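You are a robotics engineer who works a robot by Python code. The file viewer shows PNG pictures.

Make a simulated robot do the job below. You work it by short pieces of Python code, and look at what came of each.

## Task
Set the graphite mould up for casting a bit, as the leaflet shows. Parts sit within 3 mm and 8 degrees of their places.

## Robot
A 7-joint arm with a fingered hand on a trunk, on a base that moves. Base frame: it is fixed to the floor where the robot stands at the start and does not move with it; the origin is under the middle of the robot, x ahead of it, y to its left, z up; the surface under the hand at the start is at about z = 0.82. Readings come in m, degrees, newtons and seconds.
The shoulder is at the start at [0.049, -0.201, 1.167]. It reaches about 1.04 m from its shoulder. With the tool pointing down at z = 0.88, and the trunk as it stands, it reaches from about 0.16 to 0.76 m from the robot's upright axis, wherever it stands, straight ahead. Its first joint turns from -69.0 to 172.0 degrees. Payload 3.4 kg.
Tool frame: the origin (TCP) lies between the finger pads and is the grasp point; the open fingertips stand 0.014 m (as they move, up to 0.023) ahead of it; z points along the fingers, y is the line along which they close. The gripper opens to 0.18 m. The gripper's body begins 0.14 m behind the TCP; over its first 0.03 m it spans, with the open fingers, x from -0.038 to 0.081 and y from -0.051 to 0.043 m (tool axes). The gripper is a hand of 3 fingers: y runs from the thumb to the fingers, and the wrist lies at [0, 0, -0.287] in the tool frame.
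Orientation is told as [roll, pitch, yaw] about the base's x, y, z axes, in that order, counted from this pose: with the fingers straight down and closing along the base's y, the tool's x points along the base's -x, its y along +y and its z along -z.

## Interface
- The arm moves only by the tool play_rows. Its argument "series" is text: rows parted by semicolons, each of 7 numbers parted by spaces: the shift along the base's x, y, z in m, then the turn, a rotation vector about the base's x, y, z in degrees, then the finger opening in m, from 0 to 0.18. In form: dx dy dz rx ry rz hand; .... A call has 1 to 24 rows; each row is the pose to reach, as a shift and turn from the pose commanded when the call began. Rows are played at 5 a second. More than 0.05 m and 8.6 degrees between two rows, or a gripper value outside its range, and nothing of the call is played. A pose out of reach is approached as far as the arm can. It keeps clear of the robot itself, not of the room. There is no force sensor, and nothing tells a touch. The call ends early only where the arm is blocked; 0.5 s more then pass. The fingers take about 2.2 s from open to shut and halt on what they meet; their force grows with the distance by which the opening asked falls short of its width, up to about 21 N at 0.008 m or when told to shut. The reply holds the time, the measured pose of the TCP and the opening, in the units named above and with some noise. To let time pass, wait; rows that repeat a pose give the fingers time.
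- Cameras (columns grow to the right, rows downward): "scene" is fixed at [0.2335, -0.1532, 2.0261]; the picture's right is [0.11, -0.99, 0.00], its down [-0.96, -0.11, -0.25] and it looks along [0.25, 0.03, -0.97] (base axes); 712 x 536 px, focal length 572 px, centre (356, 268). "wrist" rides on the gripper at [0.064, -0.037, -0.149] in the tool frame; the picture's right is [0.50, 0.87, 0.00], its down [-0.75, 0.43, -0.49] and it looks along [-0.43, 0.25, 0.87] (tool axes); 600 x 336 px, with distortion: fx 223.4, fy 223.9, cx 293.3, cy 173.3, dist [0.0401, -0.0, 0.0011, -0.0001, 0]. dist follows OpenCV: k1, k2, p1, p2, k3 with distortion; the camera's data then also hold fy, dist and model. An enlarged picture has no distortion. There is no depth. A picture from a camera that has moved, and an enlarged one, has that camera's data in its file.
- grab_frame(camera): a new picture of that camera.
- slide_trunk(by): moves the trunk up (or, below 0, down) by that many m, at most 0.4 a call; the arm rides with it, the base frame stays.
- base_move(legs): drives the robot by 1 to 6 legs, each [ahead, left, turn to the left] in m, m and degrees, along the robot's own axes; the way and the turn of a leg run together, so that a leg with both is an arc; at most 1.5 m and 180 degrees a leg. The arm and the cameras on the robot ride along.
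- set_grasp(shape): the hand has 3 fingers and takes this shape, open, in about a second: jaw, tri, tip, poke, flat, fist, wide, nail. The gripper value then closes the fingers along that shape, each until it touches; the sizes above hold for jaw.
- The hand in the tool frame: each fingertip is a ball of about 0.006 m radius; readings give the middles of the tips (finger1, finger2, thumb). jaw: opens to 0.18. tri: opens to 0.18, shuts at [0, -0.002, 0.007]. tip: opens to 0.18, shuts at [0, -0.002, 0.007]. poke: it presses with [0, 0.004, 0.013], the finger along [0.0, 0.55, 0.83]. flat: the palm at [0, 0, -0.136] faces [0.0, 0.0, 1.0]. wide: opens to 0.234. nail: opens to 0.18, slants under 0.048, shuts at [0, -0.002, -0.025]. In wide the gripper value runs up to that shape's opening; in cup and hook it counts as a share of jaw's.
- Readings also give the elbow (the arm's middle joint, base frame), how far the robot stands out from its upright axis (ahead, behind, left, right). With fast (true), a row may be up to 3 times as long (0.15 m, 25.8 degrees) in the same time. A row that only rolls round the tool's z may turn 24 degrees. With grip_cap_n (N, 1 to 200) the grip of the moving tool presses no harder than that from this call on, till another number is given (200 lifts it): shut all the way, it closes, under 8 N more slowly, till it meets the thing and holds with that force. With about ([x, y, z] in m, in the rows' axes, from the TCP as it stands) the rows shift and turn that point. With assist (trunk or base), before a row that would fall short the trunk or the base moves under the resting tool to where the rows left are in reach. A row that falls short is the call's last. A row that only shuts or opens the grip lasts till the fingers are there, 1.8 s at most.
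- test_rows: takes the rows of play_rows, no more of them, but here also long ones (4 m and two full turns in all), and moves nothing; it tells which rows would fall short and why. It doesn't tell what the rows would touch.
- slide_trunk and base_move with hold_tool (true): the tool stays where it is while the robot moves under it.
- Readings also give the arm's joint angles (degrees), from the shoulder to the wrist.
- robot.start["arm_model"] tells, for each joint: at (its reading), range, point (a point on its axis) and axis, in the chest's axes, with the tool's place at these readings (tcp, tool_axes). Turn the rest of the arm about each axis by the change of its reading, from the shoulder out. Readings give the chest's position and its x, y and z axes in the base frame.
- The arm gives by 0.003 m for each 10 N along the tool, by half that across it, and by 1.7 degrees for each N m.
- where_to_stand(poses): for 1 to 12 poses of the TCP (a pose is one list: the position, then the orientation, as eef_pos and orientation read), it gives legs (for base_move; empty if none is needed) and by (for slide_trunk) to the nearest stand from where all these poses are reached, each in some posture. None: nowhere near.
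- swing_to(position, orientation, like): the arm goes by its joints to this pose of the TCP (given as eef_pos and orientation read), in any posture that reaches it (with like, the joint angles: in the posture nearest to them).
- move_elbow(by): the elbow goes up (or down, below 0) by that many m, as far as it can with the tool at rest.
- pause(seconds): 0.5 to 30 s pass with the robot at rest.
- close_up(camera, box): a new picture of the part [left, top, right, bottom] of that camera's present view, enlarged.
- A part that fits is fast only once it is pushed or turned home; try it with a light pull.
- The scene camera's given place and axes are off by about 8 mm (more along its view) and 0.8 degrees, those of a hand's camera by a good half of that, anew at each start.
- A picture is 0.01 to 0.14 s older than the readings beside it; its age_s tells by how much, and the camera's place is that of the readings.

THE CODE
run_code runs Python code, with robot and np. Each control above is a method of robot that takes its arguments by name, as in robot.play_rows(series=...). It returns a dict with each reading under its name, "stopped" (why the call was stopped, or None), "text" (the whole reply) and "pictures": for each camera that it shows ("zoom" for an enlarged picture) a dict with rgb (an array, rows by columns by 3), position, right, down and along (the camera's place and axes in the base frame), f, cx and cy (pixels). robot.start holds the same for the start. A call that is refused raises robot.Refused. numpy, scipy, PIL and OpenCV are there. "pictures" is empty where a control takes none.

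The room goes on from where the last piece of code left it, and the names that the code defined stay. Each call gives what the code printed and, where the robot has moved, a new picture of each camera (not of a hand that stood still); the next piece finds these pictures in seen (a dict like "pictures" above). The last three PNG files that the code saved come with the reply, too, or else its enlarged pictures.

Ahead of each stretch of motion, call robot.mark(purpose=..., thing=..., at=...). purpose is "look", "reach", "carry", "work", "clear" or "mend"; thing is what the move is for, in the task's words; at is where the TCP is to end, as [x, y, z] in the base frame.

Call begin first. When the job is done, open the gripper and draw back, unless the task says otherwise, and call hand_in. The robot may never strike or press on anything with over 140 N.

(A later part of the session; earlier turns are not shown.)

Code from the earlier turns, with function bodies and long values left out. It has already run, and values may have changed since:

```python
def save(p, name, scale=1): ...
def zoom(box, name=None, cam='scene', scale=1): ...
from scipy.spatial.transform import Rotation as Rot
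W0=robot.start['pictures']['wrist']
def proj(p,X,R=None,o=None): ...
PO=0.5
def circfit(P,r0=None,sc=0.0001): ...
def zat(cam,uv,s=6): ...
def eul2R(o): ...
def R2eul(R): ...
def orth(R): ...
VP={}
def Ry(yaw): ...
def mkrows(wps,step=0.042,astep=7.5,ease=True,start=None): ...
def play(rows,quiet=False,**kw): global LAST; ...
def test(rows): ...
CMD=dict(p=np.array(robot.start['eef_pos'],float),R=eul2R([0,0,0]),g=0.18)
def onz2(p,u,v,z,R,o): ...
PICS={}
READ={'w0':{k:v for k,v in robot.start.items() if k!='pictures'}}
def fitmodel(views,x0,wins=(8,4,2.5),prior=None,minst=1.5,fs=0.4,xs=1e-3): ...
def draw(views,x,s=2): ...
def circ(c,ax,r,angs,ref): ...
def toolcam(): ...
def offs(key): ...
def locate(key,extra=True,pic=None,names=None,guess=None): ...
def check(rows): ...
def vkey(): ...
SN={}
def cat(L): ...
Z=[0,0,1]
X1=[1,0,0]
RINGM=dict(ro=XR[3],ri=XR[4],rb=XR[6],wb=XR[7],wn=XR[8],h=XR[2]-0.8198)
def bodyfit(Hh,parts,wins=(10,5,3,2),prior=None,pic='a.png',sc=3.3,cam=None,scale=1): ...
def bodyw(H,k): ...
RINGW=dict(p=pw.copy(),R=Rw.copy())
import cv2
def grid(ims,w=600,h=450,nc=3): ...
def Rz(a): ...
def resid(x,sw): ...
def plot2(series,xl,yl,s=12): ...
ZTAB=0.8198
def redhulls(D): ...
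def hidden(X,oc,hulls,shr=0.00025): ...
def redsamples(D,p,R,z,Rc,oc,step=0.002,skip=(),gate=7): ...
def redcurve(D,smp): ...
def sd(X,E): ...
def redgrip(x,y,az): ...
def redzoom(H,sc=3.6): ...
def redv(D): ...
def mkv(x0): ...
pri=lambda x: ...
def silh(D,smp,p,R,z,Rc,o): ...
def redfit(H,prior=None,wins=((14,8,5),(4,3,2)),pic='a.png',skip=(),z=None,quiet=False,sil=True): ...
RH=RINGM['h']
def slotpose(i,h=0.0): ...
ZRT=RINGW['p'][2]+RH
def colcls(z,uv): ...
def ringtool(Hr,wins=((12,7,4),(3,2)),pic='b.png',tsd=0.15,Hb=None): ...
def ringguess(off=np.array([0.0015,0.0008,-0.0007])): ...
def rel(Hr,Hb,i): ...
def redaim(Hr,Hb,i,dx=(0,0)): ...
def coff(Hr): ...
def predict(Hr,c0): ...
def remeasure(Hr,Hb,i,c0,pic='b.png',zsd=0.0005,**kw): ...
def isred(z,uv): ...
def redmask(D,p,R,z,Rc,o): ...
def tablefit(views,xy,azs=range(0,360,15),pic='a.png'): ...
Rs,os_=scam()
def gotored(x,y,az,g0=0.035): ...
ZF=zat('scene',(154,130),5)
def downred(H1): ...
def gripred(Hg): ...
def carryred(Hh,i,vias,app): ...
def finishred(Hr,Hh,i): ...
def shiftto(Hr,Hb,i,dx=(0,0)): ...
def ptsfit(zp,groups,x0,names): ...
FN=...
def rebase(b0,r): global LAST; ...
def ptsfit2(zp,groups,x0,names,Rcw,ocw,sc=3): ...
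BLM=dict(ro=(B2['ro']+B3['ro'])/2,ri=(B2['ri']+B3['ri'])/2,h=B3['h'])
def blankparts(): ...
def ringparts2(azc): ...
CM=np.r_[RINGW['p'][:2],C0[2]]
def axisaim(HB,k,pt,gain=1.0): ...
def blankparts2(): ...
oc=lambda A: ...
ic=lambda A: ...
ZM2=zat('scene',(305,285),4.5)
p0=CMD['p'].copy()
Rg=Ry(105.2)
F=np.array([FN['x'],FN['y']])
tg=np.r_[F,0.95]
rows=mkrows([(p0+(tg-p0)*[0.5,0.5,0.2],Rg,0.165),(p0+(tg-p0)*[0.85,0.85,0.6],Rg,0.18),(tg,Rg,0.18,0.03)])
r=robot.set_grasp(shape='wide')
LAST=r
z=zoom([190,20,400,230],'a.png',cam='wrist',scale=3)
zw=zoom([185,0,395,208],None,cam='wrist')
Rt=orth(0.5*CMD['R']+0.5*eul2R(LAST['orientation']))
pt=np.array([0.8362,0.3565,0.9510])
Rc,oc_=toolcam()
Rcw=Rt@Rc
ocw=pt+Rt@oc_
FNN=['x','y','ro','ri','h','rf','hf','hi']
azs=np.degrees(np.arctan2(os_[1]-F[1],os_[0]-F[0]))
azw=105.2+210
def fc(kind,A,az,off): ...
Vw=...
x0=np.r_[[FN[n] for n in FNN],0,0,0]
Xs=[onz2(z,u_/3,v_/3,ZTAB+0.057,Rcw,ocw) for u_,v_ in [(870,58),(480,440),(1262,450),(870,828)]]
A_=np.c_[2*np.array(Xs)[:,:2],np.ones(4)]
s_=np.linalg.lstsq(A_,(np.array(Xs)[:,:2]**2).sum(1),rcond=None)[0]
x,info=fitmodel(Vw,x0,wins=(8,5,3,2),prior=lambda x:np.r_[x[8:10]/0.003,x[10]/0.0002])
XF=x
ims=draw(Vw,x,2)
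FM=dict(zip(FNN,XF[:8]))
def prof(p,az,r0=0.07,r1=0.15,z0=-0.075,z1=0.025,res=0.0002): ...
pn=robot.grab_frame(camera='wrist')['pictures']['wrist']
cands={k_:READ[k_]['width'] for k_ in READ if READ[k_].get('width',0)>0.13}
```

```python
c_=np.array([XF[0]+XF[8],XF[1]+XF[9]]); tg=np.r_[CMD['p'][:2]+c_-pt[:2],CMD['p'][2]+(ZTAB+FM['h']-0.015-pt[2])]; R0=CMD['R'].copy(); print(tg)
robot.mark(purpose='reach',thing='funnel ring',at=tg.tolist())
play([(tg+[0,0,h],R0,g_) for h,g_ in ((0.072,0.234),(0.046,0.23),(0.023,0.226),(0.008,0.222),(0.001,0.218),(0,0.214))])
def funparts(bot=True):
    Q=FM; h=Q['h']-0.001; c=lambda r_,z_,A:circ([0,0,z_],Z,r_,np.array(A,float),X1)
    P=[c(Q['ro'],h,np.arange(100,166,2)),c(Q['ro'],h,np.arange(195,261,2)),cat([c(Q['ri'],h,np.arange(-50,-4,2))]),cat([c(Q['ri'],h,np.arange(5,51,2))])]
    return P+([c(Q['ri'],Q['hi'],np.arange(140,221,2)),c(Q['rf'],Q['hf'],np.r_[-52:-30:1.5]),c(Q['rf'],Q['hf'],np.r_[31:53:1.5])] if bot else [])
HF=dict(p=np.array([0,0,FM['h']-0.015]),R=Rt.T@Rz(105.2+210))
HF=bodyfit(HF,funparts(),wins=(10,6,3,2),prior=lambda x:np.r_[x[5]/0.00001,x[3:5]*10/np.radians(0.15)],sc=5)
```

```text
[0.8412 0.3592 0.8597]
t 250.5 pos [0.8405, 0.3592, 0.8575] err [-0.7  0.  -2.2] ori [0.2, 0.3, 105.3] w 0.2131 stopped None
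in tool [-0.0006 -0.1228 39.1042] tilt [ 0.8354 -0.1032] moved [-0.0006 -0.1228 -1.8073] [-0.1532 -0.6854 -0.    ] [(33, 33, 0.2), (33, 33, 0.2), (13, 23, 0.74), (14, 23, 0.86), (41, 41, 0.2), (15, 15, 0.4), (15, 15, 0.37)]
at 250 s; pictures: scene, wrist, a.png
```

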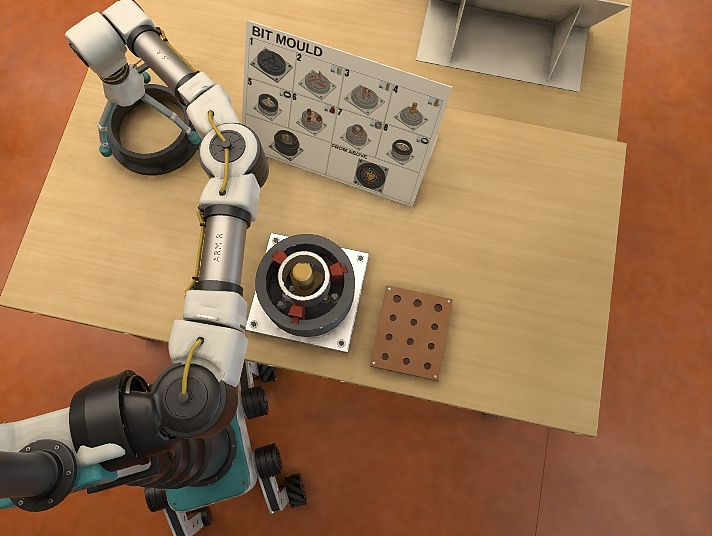

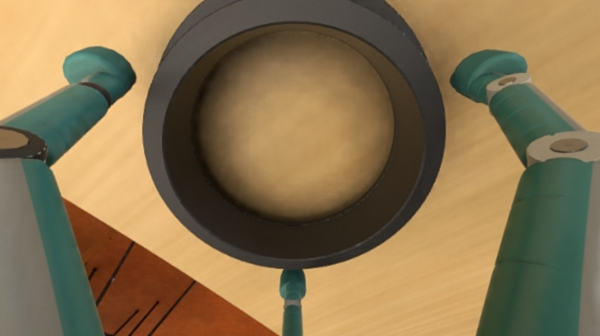

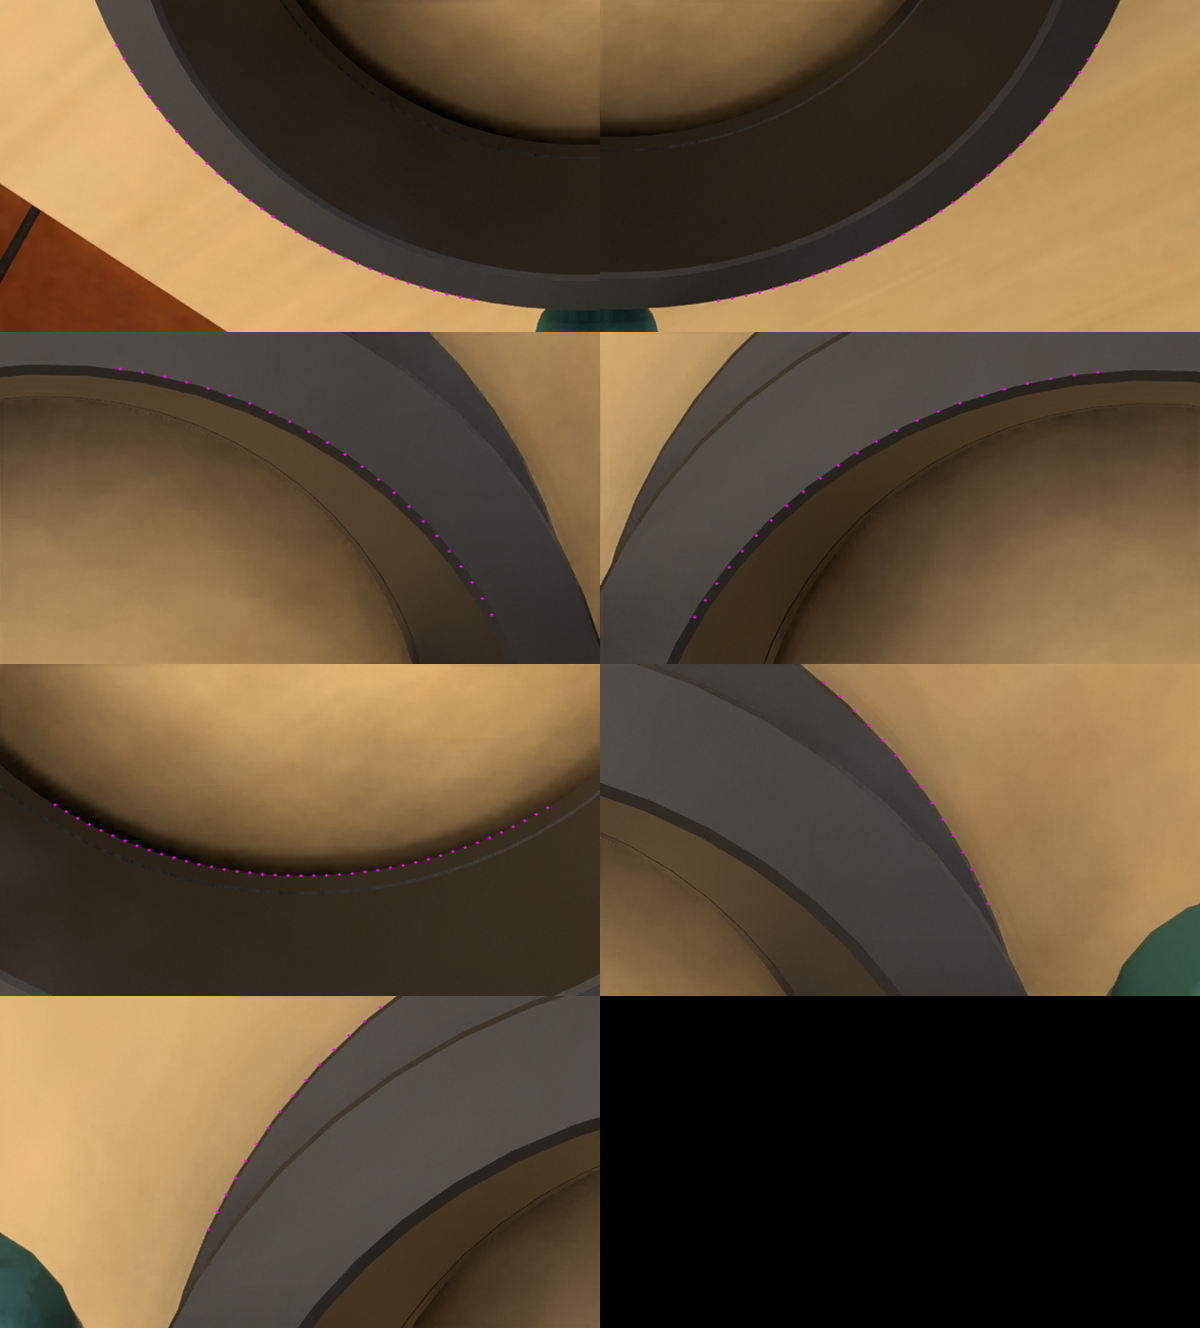

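```python
Rt2=orth(0.5*CMD['R']+0.5*eul2R(LAST['orientation'])); pt2=np.array([c_[0],c_[1],0.8586]); Rcw2=Rt2@Rc; ocw2=pt2+Rt2@oc_
pn=robot.grab_frame(camera='wrist')['pictures']['wrist']
FNN=['x','y','ro','ri','h','rf','hf','hi','c']
def fgeom(P,kind): return {'to':(P['ro']-P['c']*.5,P['h']-P['c']*.5),'tof':(P['ro']-P['c'],P['h']),'ti':(P['ri'],P['h']-P['c']),'tif':(P['ri']+P['c'],P['h']),'ft':(P['rf'],P['hf']),'fb':(P['rf'],0.0),'bi':(P['ri'],P['hi'])}[kind]
def fc(kind,A,az,off):
    def fn(x):
        P=dict(zip(FNN,x)); c=np.array([P['x'],P['y'],ZTAB])+(x[6+3*off:9+3*off] if off else 0); r_,z_=fgeom(P,kind)
        return circ(c+[0,0,z_],Z,r_,az+np.array(A,float),X1)
    return fn
x0=np.r_[XF[:8],0.0012,XF[8:11],XF[8:10],0]; x0[3]=0.0803
spec2=[('tof',np.arange(125,168,1.5)),('tof',np.arange(192,236,1.5)),('tif',np.arange(-60,-4,1.5)),('tif',np.arange(5,61,1.5)),('ti',np.arange(130,231,1.5)),('bi',np.arange(140,221,2)),('bi',np.arange(-60,-4,1.5)),('bi',np.arange(5,61,1.5)),('ft',np.r_[-52:-30:1.5]),('ft',np.r_[31:53:1.5])]
Vw=[(ZF,Rs,os_,fc('tof',np.arange(135,226,2),azs,0)),(ZF,Rs,os_,fc('ti',np.arange(-60,61,2),azs,0)),(ZF,Rs,os_,fc('ft',np.r_[100:118:2,243:261:2],azs,0)),(ZF,Rs,os_,fc('fb',np.arange(-70,71,2),azs,0)),(ZF,Rs,os_,fc('bi',np.arange(130,231,2),azs,0)),
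    (zw,Rcw,ocw,fc('to',np.arange(100,261,2),azw,1)),(zw,Rcw,ocw,fc('ft',np.r_[-70:-20:2,20:70:2],azw,1)),(zw,Rcw,ocw,fc('bi',np.r_[-150:-20:2,120:200:2],azw,1))]
for kd,A in spec2:
    fn=fc(kd,A,azw,2); uv=np.clip(proj(pn,fn(x0)[0],Rcw2,ocw2),0,[600,336]); lo,hi=uv.min(0),uv.max(0)
    Vw.append((zat('wrist',(lo+hi)/2,min(5,600/(hi[0]-lo[0]+20),336/(hi[1]-lo[1]+20))),Rcw2,ocw2,fn))
x,info=fitmodel(Vw,x0,wins=(5,3,2),prior=lambda x:np.r_[x[9:11]/0.003,x[11]/0.0003,x[14]/0.0005,(x[8]-0.0012)/0.0002])
print(dict(zip(FNN,np.round(x,4).tolist())),x[9:]*1e3,info); XF2=x
ims=draw(Vw,x,1)[2:]; save(np.vstack([np.hstack(ims[i:i+2]) for i in range(0,len(ims),2)]),'a.png')
```

```text
{'x': 0.839, 'y': 0.3568, 'ro': 0.0932, 'ri': 0.0808, 'h': 0.0552, 'rf': 0.1088, 'hf': 0.0132, 'hi': 0.0083, 'c': 0.0011} [ 0.4922  3.1416 -0.0603  0.5522  3.5232 -0.1129] [(46, 46, 0.2), (61, 61, 0.2), (18, 18, 0.2), (71, 71, 0.02), (46, 51, 0.2), (81, 81, 0.02), (50, 50, 0.02), (102, 105, 0.18), (29, 29, 0.2), (30, 30, 0.4), (32, 38, 0.41), (25, 38, 0.7), (68, 68, 0.2), (41, 41, 0.19), (22, 38, 0.26), (32, 38, 0.36), (15, 15, 0.34), (15, 15, 0.18)]
at 250 s; pictures: a.png
```

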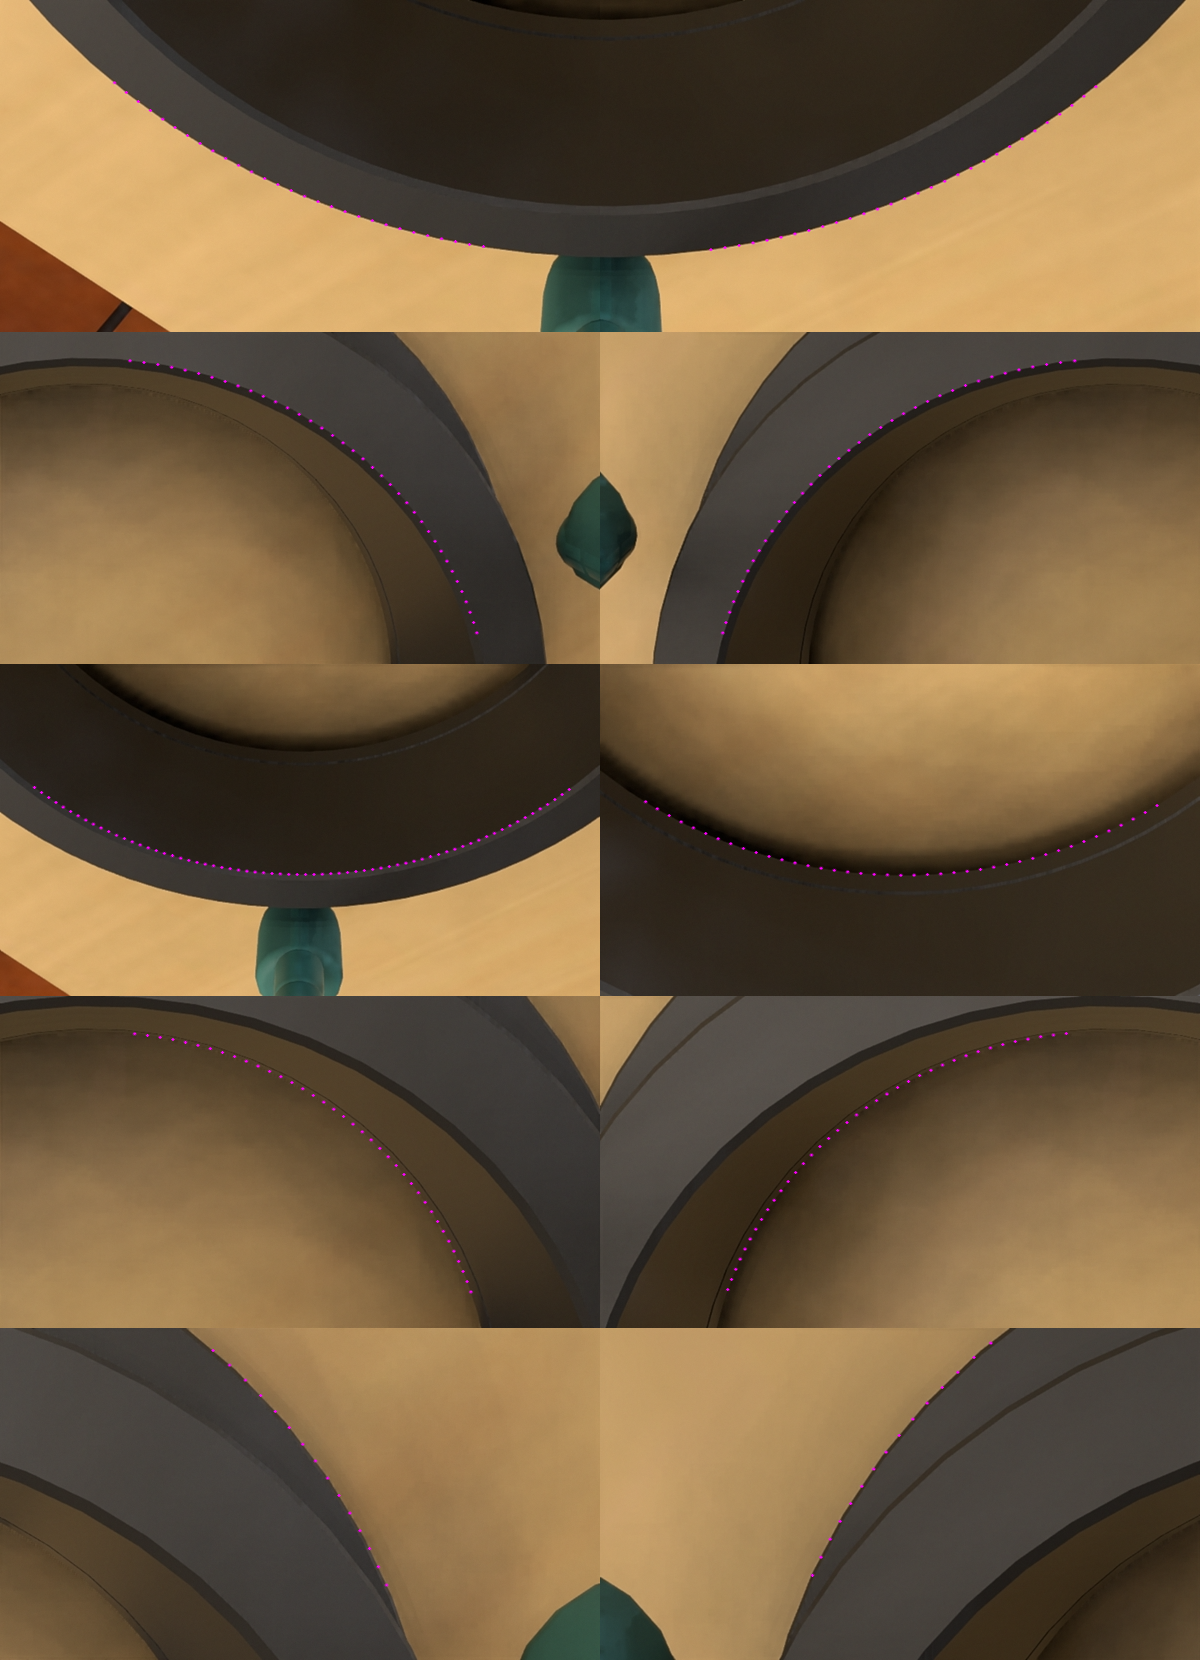

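```python
FM=dict(zip(FNN,XF2[:9]))
def funparts():
    c=lambda kd,A:circ([0,0,fgeom(FM,kd)[1]],Z,fgeom(FM,kd)[0],np.array(A,float),X1)
    return [c('tof',np.arange(125,168,1.5)),c('tof',np.arange(192,236,1.5)),c('tif',np.arange(-60,-4,1.5)),c('tif',np.arange(5,61,1.5)),c('ti',np.arange(130,231,2)),c('bi',np.arange(140,221,2)),c('ft',np.r_[-52:-30:1.5]),c('ft',np.r_[31:53:1.5])]
HF=dict(p=Rt2.T@(np.array([FM['x'],FM['y'],ZTAB])+XF2[12:15]-pt2),R=Rt2.T@Rz(105.2+210)); print(HF['p'])
r=play([(CMD['p'].copy(),CMD['R'].copy(),0.16)],grip_cap_n=200); print(r['fingertips'])
HF=bodyfit(HF,funparts(),wins=(8,4,2),prior=lambda x:np.r_[x[5]/0.00001],sc=5)
```

```text
[-0.0003  0.      0.0389]
t 251.7 pos [0.8402, 0.3586, 0.8608] err [-1.  -0.6  1.1] ori [-0.2, 0.2, 105.5] w 0.1845 stopped None
[[0.0842, 0.0488, 0.0059], [-0.084, 0.0493, 0.0052], [0.0001, -0.0996, 0.0048]]
in tool [-0.292   0.9726 39.8959] tilt [ 0.1725 -0.0596] moved [0.0345 0.9459 0.9836] [-0.1596 -0.0225 -0.    ] [(29, 29, 0.19), (30, 30, 0.2), (35, 38, 0.2), (38, 38, 0.2), (51, 51, 0.2), (41, 41, 0.19), (15, 15, 0.18), (15, 15, 0.23)]
at 252 s; pictures: scene, wrist, a.png
```

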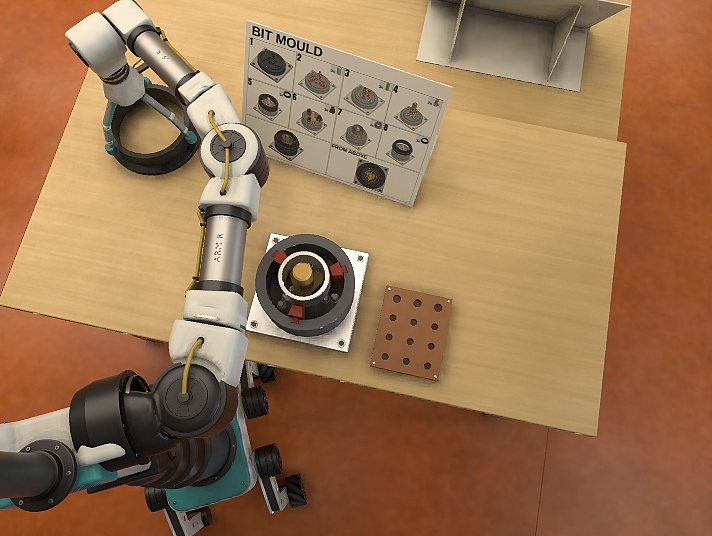

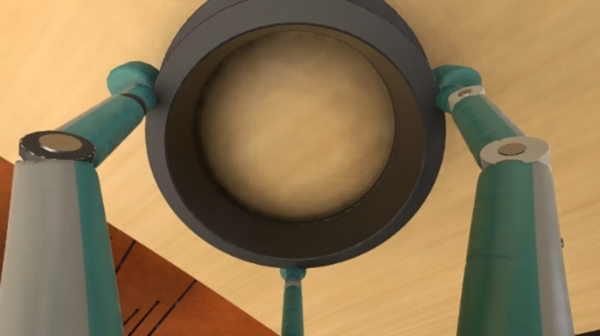

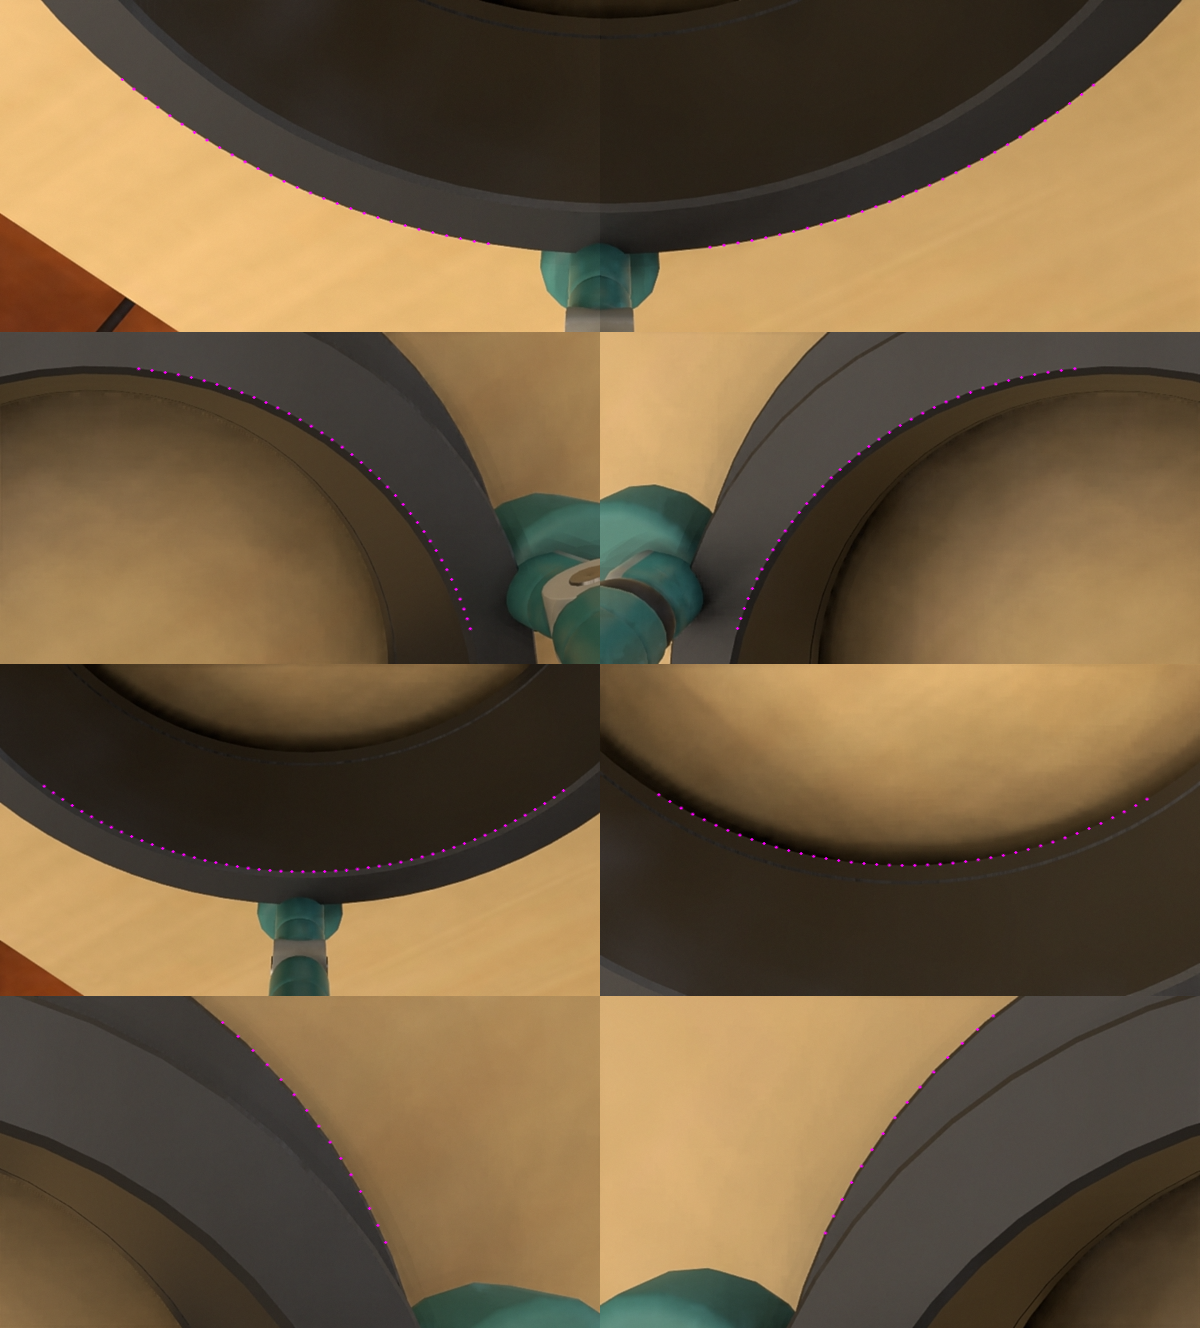

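```python
p0=CMD['p'].copy(); R0=CMD['R'].copy(); tg=np.array([CM[0]+0.0012,CM[1]+0.0005,0.99]); G=0.16
W=[(p0+[0,0,0.012],R0,G,0.009),(p0+[-0.008,-0.001,0.05],R0,G,0.026),(np.array([0.775,0.335,0.975]),R0,G,0.038),(np.array([0.675,0.255,1.04]),R0,G,0.042),(np.array([0.58,0.11,1.068]),R0,G,0.042),(np.array([0.522,0.0,1.068]),R0,G,0.038),(np.array([0.503,-0.035,1.05]),R0,G,0.026),(tg+[0,0,0.025],R0,G,0.026),(tg,R0,G,0.016)]
rows=mkrows(W); print(len(rows)); check(rows)
for r_ in rows: print(r_[0],end=' ')
```

```text
22
[0.8412 0.3592 0.8642] [0.8404 0.3591 0.8754] [0.8351 0.3584 0.9005] [0.8179 0.3521 0.9269] [0.7938 0.3425 0.9539] [0.7686 0.3299 0.9792] [0.7397 0.3068 0.9979] [0.7109 0.2837 1.0167] [0.682  0.2606 1.0354] [0.6581 0.2291 1.045 ] [0.6356 0.1949 1.0516] [0.6132 0.1607 1.0582] [0.5908 0.1265 1.0648] [0.5709 0.0928 1.068 ] [0.5535 0.0596 1.068 ] [0.536  0.0265 1.068 ] [ 0.5198 -0.0041  1.0659] [ 0.5086 -0.0247  1.0553] [ 0.5017 -0.0381  1.0377] [ 0.4992 -0.0437  1.0137] [ 0.4992 -0.0437  0.9979] [ 0.4992 -0.0437  0.99  ]
at 252 s; pictures: scene, wrist
```

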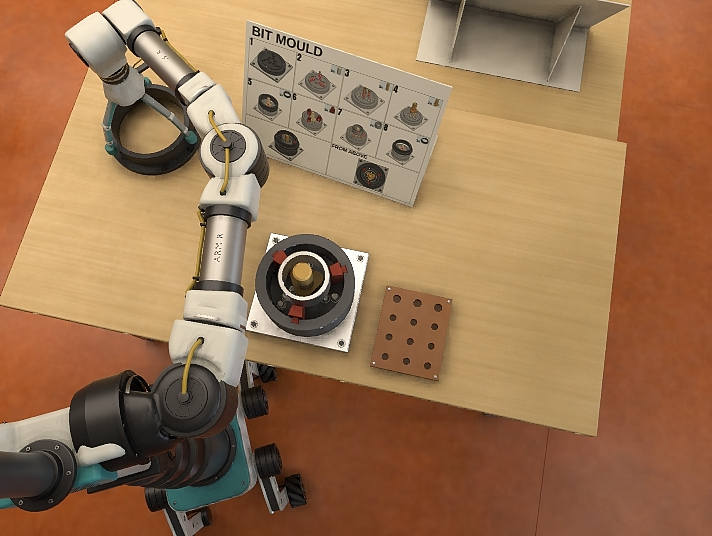

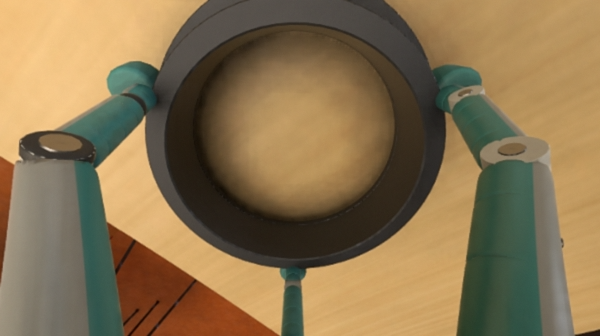

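```python
robot.mark(purpose='carry',thing='funnel ring',at=[tg[0],tg[1],0.954])
r=play(rows); print(r['joint angles'],r['fingertips'])
HF=bodyfit(HF,funparts(),wins=(16,10,5,2),prior=lambda x:np.r_[x[5]/0.00001],sc=4)
z=zoom([180,0,410,230],'b.png',cam='wrist',scale=3)
```

```text
t 257.8 pos [0.4965, -0.0431, 0.9918] err [-2.7  0.6  1.8] ori [0.1, 0.1, 105.2] w 0.1748 stopped None
[94.7, 108.4, -70.6, 133.7, -76.9, 104.1, 33.2] [[0.0842, 0.0488, 0.0059], [-0.084, 0.0493, 0.0052], [0.0004, -0.0989, 0.0043]]
in tool [-0.4307  2.1944 41.6599] tilt [ 0.2632 -1.3242] moved [-0.1387  1.2218  1.764 ] [-1.2647 -0.0907  0.    ] [(29, 29, 0.2), (30, 30, 0.21), (37, 38, 0.22), (38, 38, 0.23), (51, 51, 0.01), (40, 41, 0.4), (15, 15, 0.39), (15, 15, 0.21)]
at 258 s; pictures: scene, wrist, a.png, b.png
```

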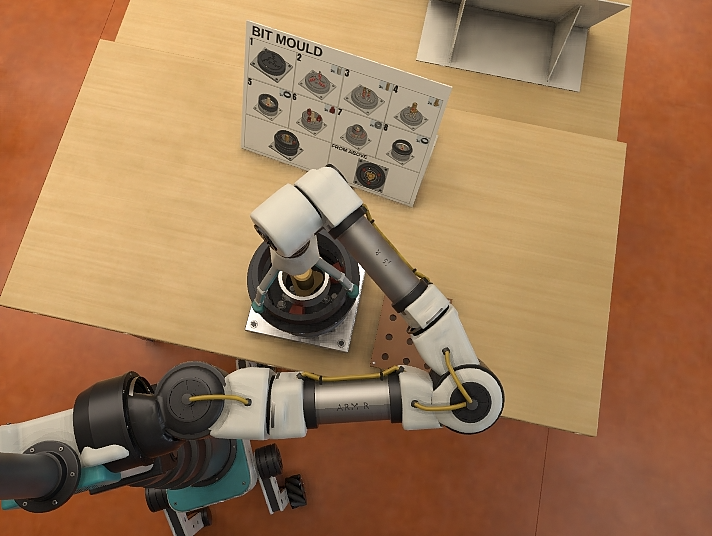

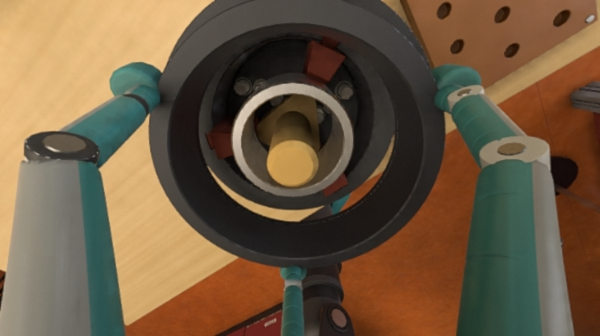

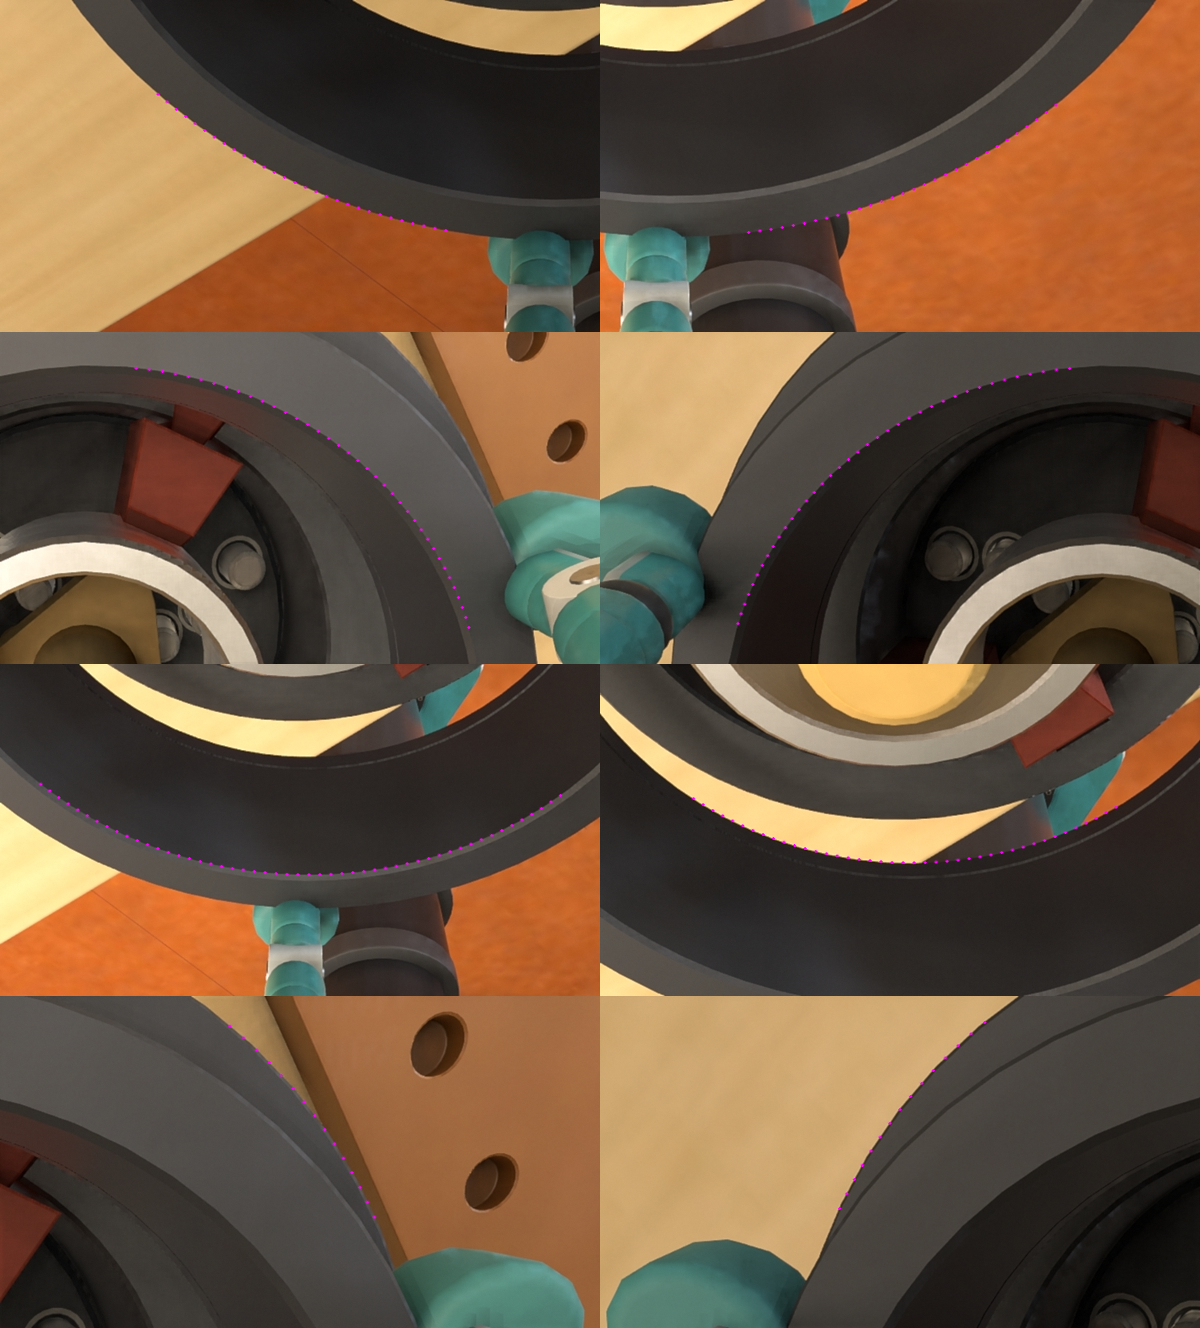

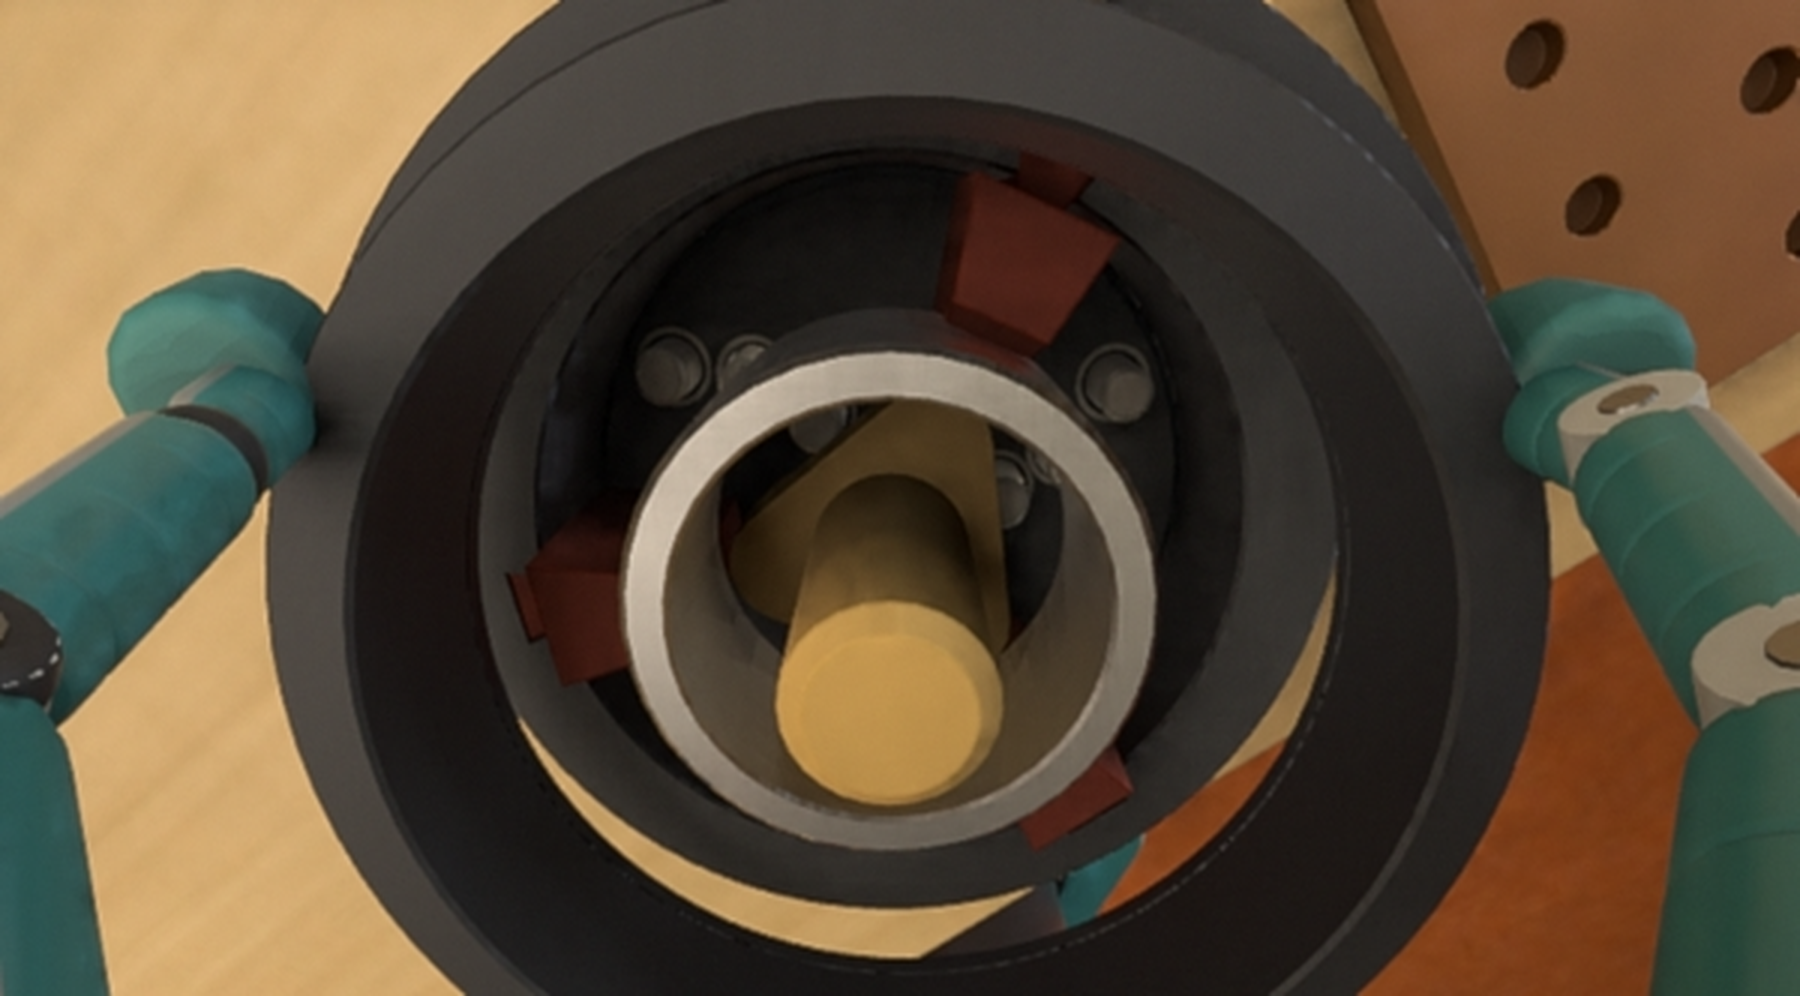

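```python
k=vkey(); p_,Rt_=locate(k,names=['A3','A2','B3','B1','A1']); print(offs(k)[0]*1e3,np.degrees(Rot.from_matrix(offs(k)[1]).as_rotvec()))
Hr0=dict(p=Rt_.T@(RINGW['p']-p_),R=Rt_.T@RINGW['R'])
h=RINGM['h']; a=315.2-53.4
oc=lambda A:circ([0,0,h-0.001],Z,RINGM['ro'],a+np.array(A,float),X1); ic=lambda A:circ([0,0,h-0.001],Z,RINGM['ri'],a+np.array(A,float),X1)
Hr=bodyfit(Hr0,[oc(np.arange(128,195,1.5)),oc(np.r_[228:262:1.5]),ic(np.arange(40,78,1.5)),ic(np.arange(-125,-50,1.5))],wins=(10,6,3,2),prior=lambda x:np.r_[x[5]/0.00001,x[3:5]*10/np.radians(0.05),x[2]/0.0005],sc=6,pic='b.png')
def relf(Hr,HF):
    t=Hr['R'].T@(HF['p']-Hr['p'])-[0,0,RH]; t=RINGW['R']@t; ax=RINGW['R']@Hr['R'].T@HF['R'][:,2]; print('funnel foot rel ring top',t*1e3,'tilt',np.degrees(ax[:2])); return t,ax
relf(Hr0,HF); relf(Hr,HF)
def blanktop():
    Q=BLM; h=Q['h']; return [circ([0,0,h],Z,Q['ro']-0.0015,np.arange(0,360,4),X1),circ([0,0,h],Z,Q['ri']+0.001,np.arange(-70,71,4),X1)]
Hq=dict(p=Rt_.T@(CM+[0.0003,0,0.0337]-p_),R=Rt_.T@Rz(315.2))
Hq=bodyfit(Hq,blanktop(),wins=(4,2),prior=lambda x:np.r_[x[5]/0.00001,x[3:5]*10/np.radians(0.02)],sc=6,pic='c.png')
print('blank rel ring',RINGW['R']@Hr['R'].T@(Hq['p']-Hr['p'])*1e3)
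```

```text
locate v52 {'A3': 43, 'A2': 24, 'B1': 14, 'B3': 46} med 0.049 d [-2.4545  0.4259 -0.5779] [ 0.0053 -0.0031  0.0735] sd [0.1708 0.1715 0.1712]
[ 2.3908  0.2269 -0.9191] [ 0.4526  0.025  -0.0186]
in tool [  0.4499  -2.0528 124.4116] tilt [-0.1087 -0.1335] moved [ 0.8445 -0.7683 -1.065 ] [-0.2341  0.624  -0.    ] [(41, 45, 0.32), (23, 23, 0.36), (26, 26, 0.36), (42, 50, 0.47)]
funnel foot rel ring top [-3.4159 -0.147  27.8991] tilt [1.3218 0.546 ]
funnel foot rel ring top [-4.4681 -0.5006 26.823 ] tilt [ 1.2597 -0.1173]
in tool [-0.2115 -1.3833 85.5486] tilt [0.4436 0.0955] moved [-0.2041  0.1249 -0.0501] [ 0.0009 -0.0003  0.    ] [(90, 90, 0.2), (36, 36, 0.3)]
blank rel ring [-0.8788  0.3193 38.8631]
at 258 s; pictures: b.png, c.png
```

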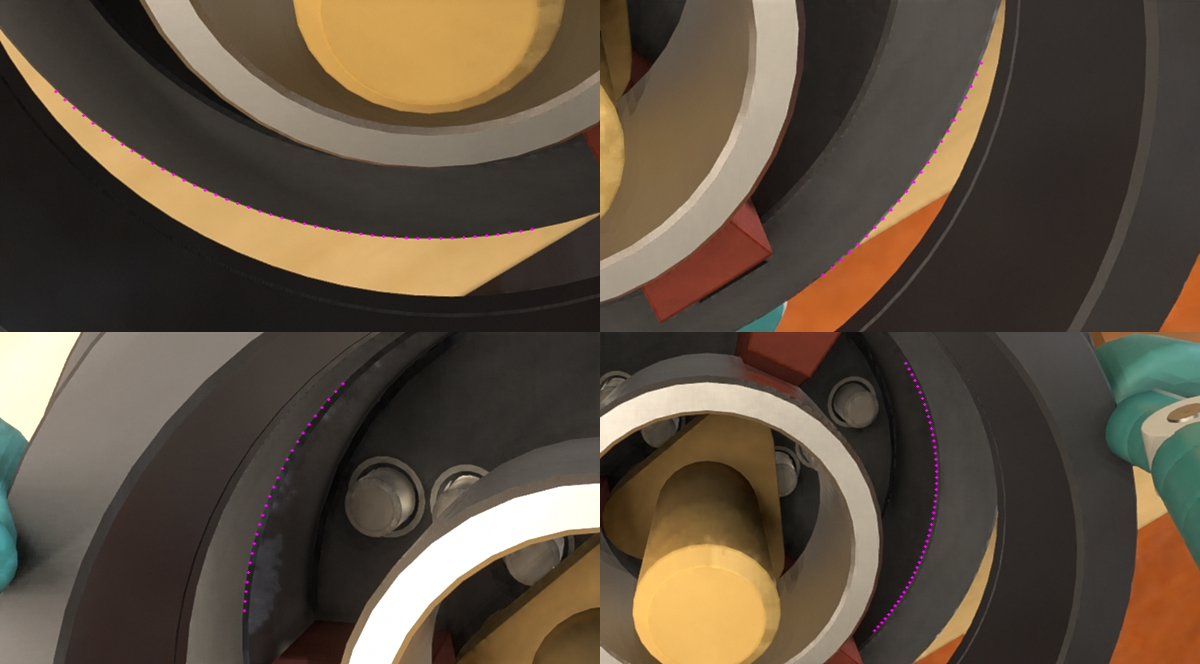

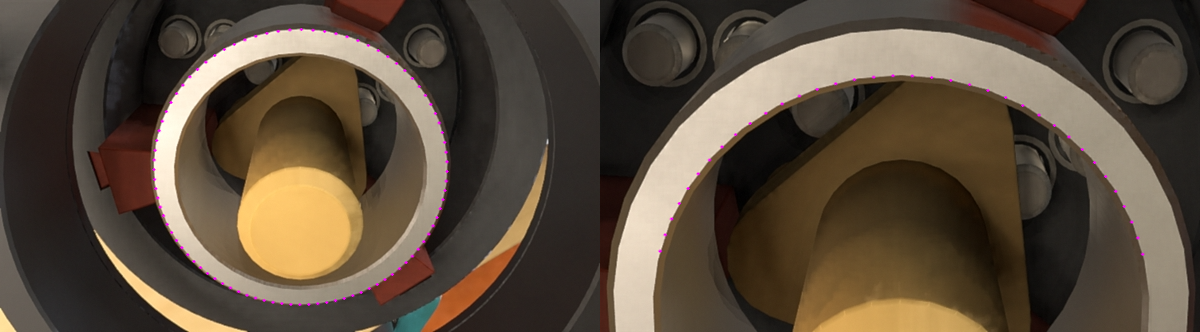

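```python
HQW=dict(zip('pR',bodyw(Hq,k))); print((HQW['p']-CM)*1e3)
CT=np.r_[RINGW['p'][:2],ZRT]
tg,Rn=axisaim(HF,k,CT+[-0.0003,0,0],1.0); print(tg,R2eul(Rn)); c0=dict(CMD); pprev,Rprev=p_,Rt_
play([(tg+[0,0,h_],Rn,G) for h_ in (0.024,0.016,0.009,0.005,0.0035)])
def funstate(c0,pprev,Rprev,HF):
    HF=bodyfit(HF,funparts(),wins=(8,4,2),prior=lambda x:np.r_[x[5]/0.00001],sc=4,pic=None)
    k=vkey(); p_,Rt_=locate(k,names=['A3','A2','B3','B1','A1'],guess=VP['v52'][:3]); print('off',offs(k)[0]*1e3)
    Hq=bodyfit(dict(p=Rt_.T@(HQW['p']-p_),R=Rt_.T@HQW['R']),blanktop(),wins=(6,3,2),prior=lambda x:np.r_[x[5]/0.00001,x[3:5]*10/np.radians(0.02)],sc=6,pic=None)
    pw,Rw=bodyw(HF,k); print('by marks',(pw-CT)*1e3,np.degrees(Rw[:2,2]),'by blank',(HQW['p']+Rt_@(HF['p']-Hq['p'])-CT)*1e3)
    return k,HF
k,HF=funstate(c0,pprev,Rprev,HF)
z=zoom([180,0,410,260],'b.png',cam='wrist',scale=3)
```

```text
[ 0.1259  0.1646 33.7487]
[ 0.5014 -0.0439  0.9621] [ -1.4187  -0.18   105.1915]
t 259.4 pos [0.499, -0.0437, 0.9636] err [-2.4  0.2 -2. ] ori [-1.4, -0.1, 105.2] w 0.1744 stopped None
in tool [-0.602   2.643  41.7069] tilt [ 0.2736 -1.4135] moved [-0.1713  0.4487  0.0469] [-0.0893 -0.0103 -0.    ] [(29, 29, 0.19), (29, 30, 0.18), (38, 38, 0.2), (38, 38, 0.21), (51, 51, 0.18), (40, 41, 0.03), (15, 15, 0.18), (15, 15, 0.22)]
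locate v53 {'A3': 44, 'A2': 22, 'B1': 14, 'B3': 46} med 0.049 d [-2.758  -0.2334 -0.7655] [ 0.0044 -0.0051  0.0858] sd [0.137  0.1373 0.1543]
off [ 1.9674  0.0374 -0.027 ]
in tool [-0.1626  2.874  60.1216] tilt [ 0.052 -1.53 ] moved [ 0.106   0.0276 -0.1251] [ 0.0004 -0.0006  0.    ] [(90, 90, 0.19), (36, 36, 0.22)]
by marks [-0.2481  0.4255  2.5458] [-0.0553 -0.2456] by blank [-0.246   0.5358  2.4214]
at 259 s; pictures: scene, wrist, b.png
```

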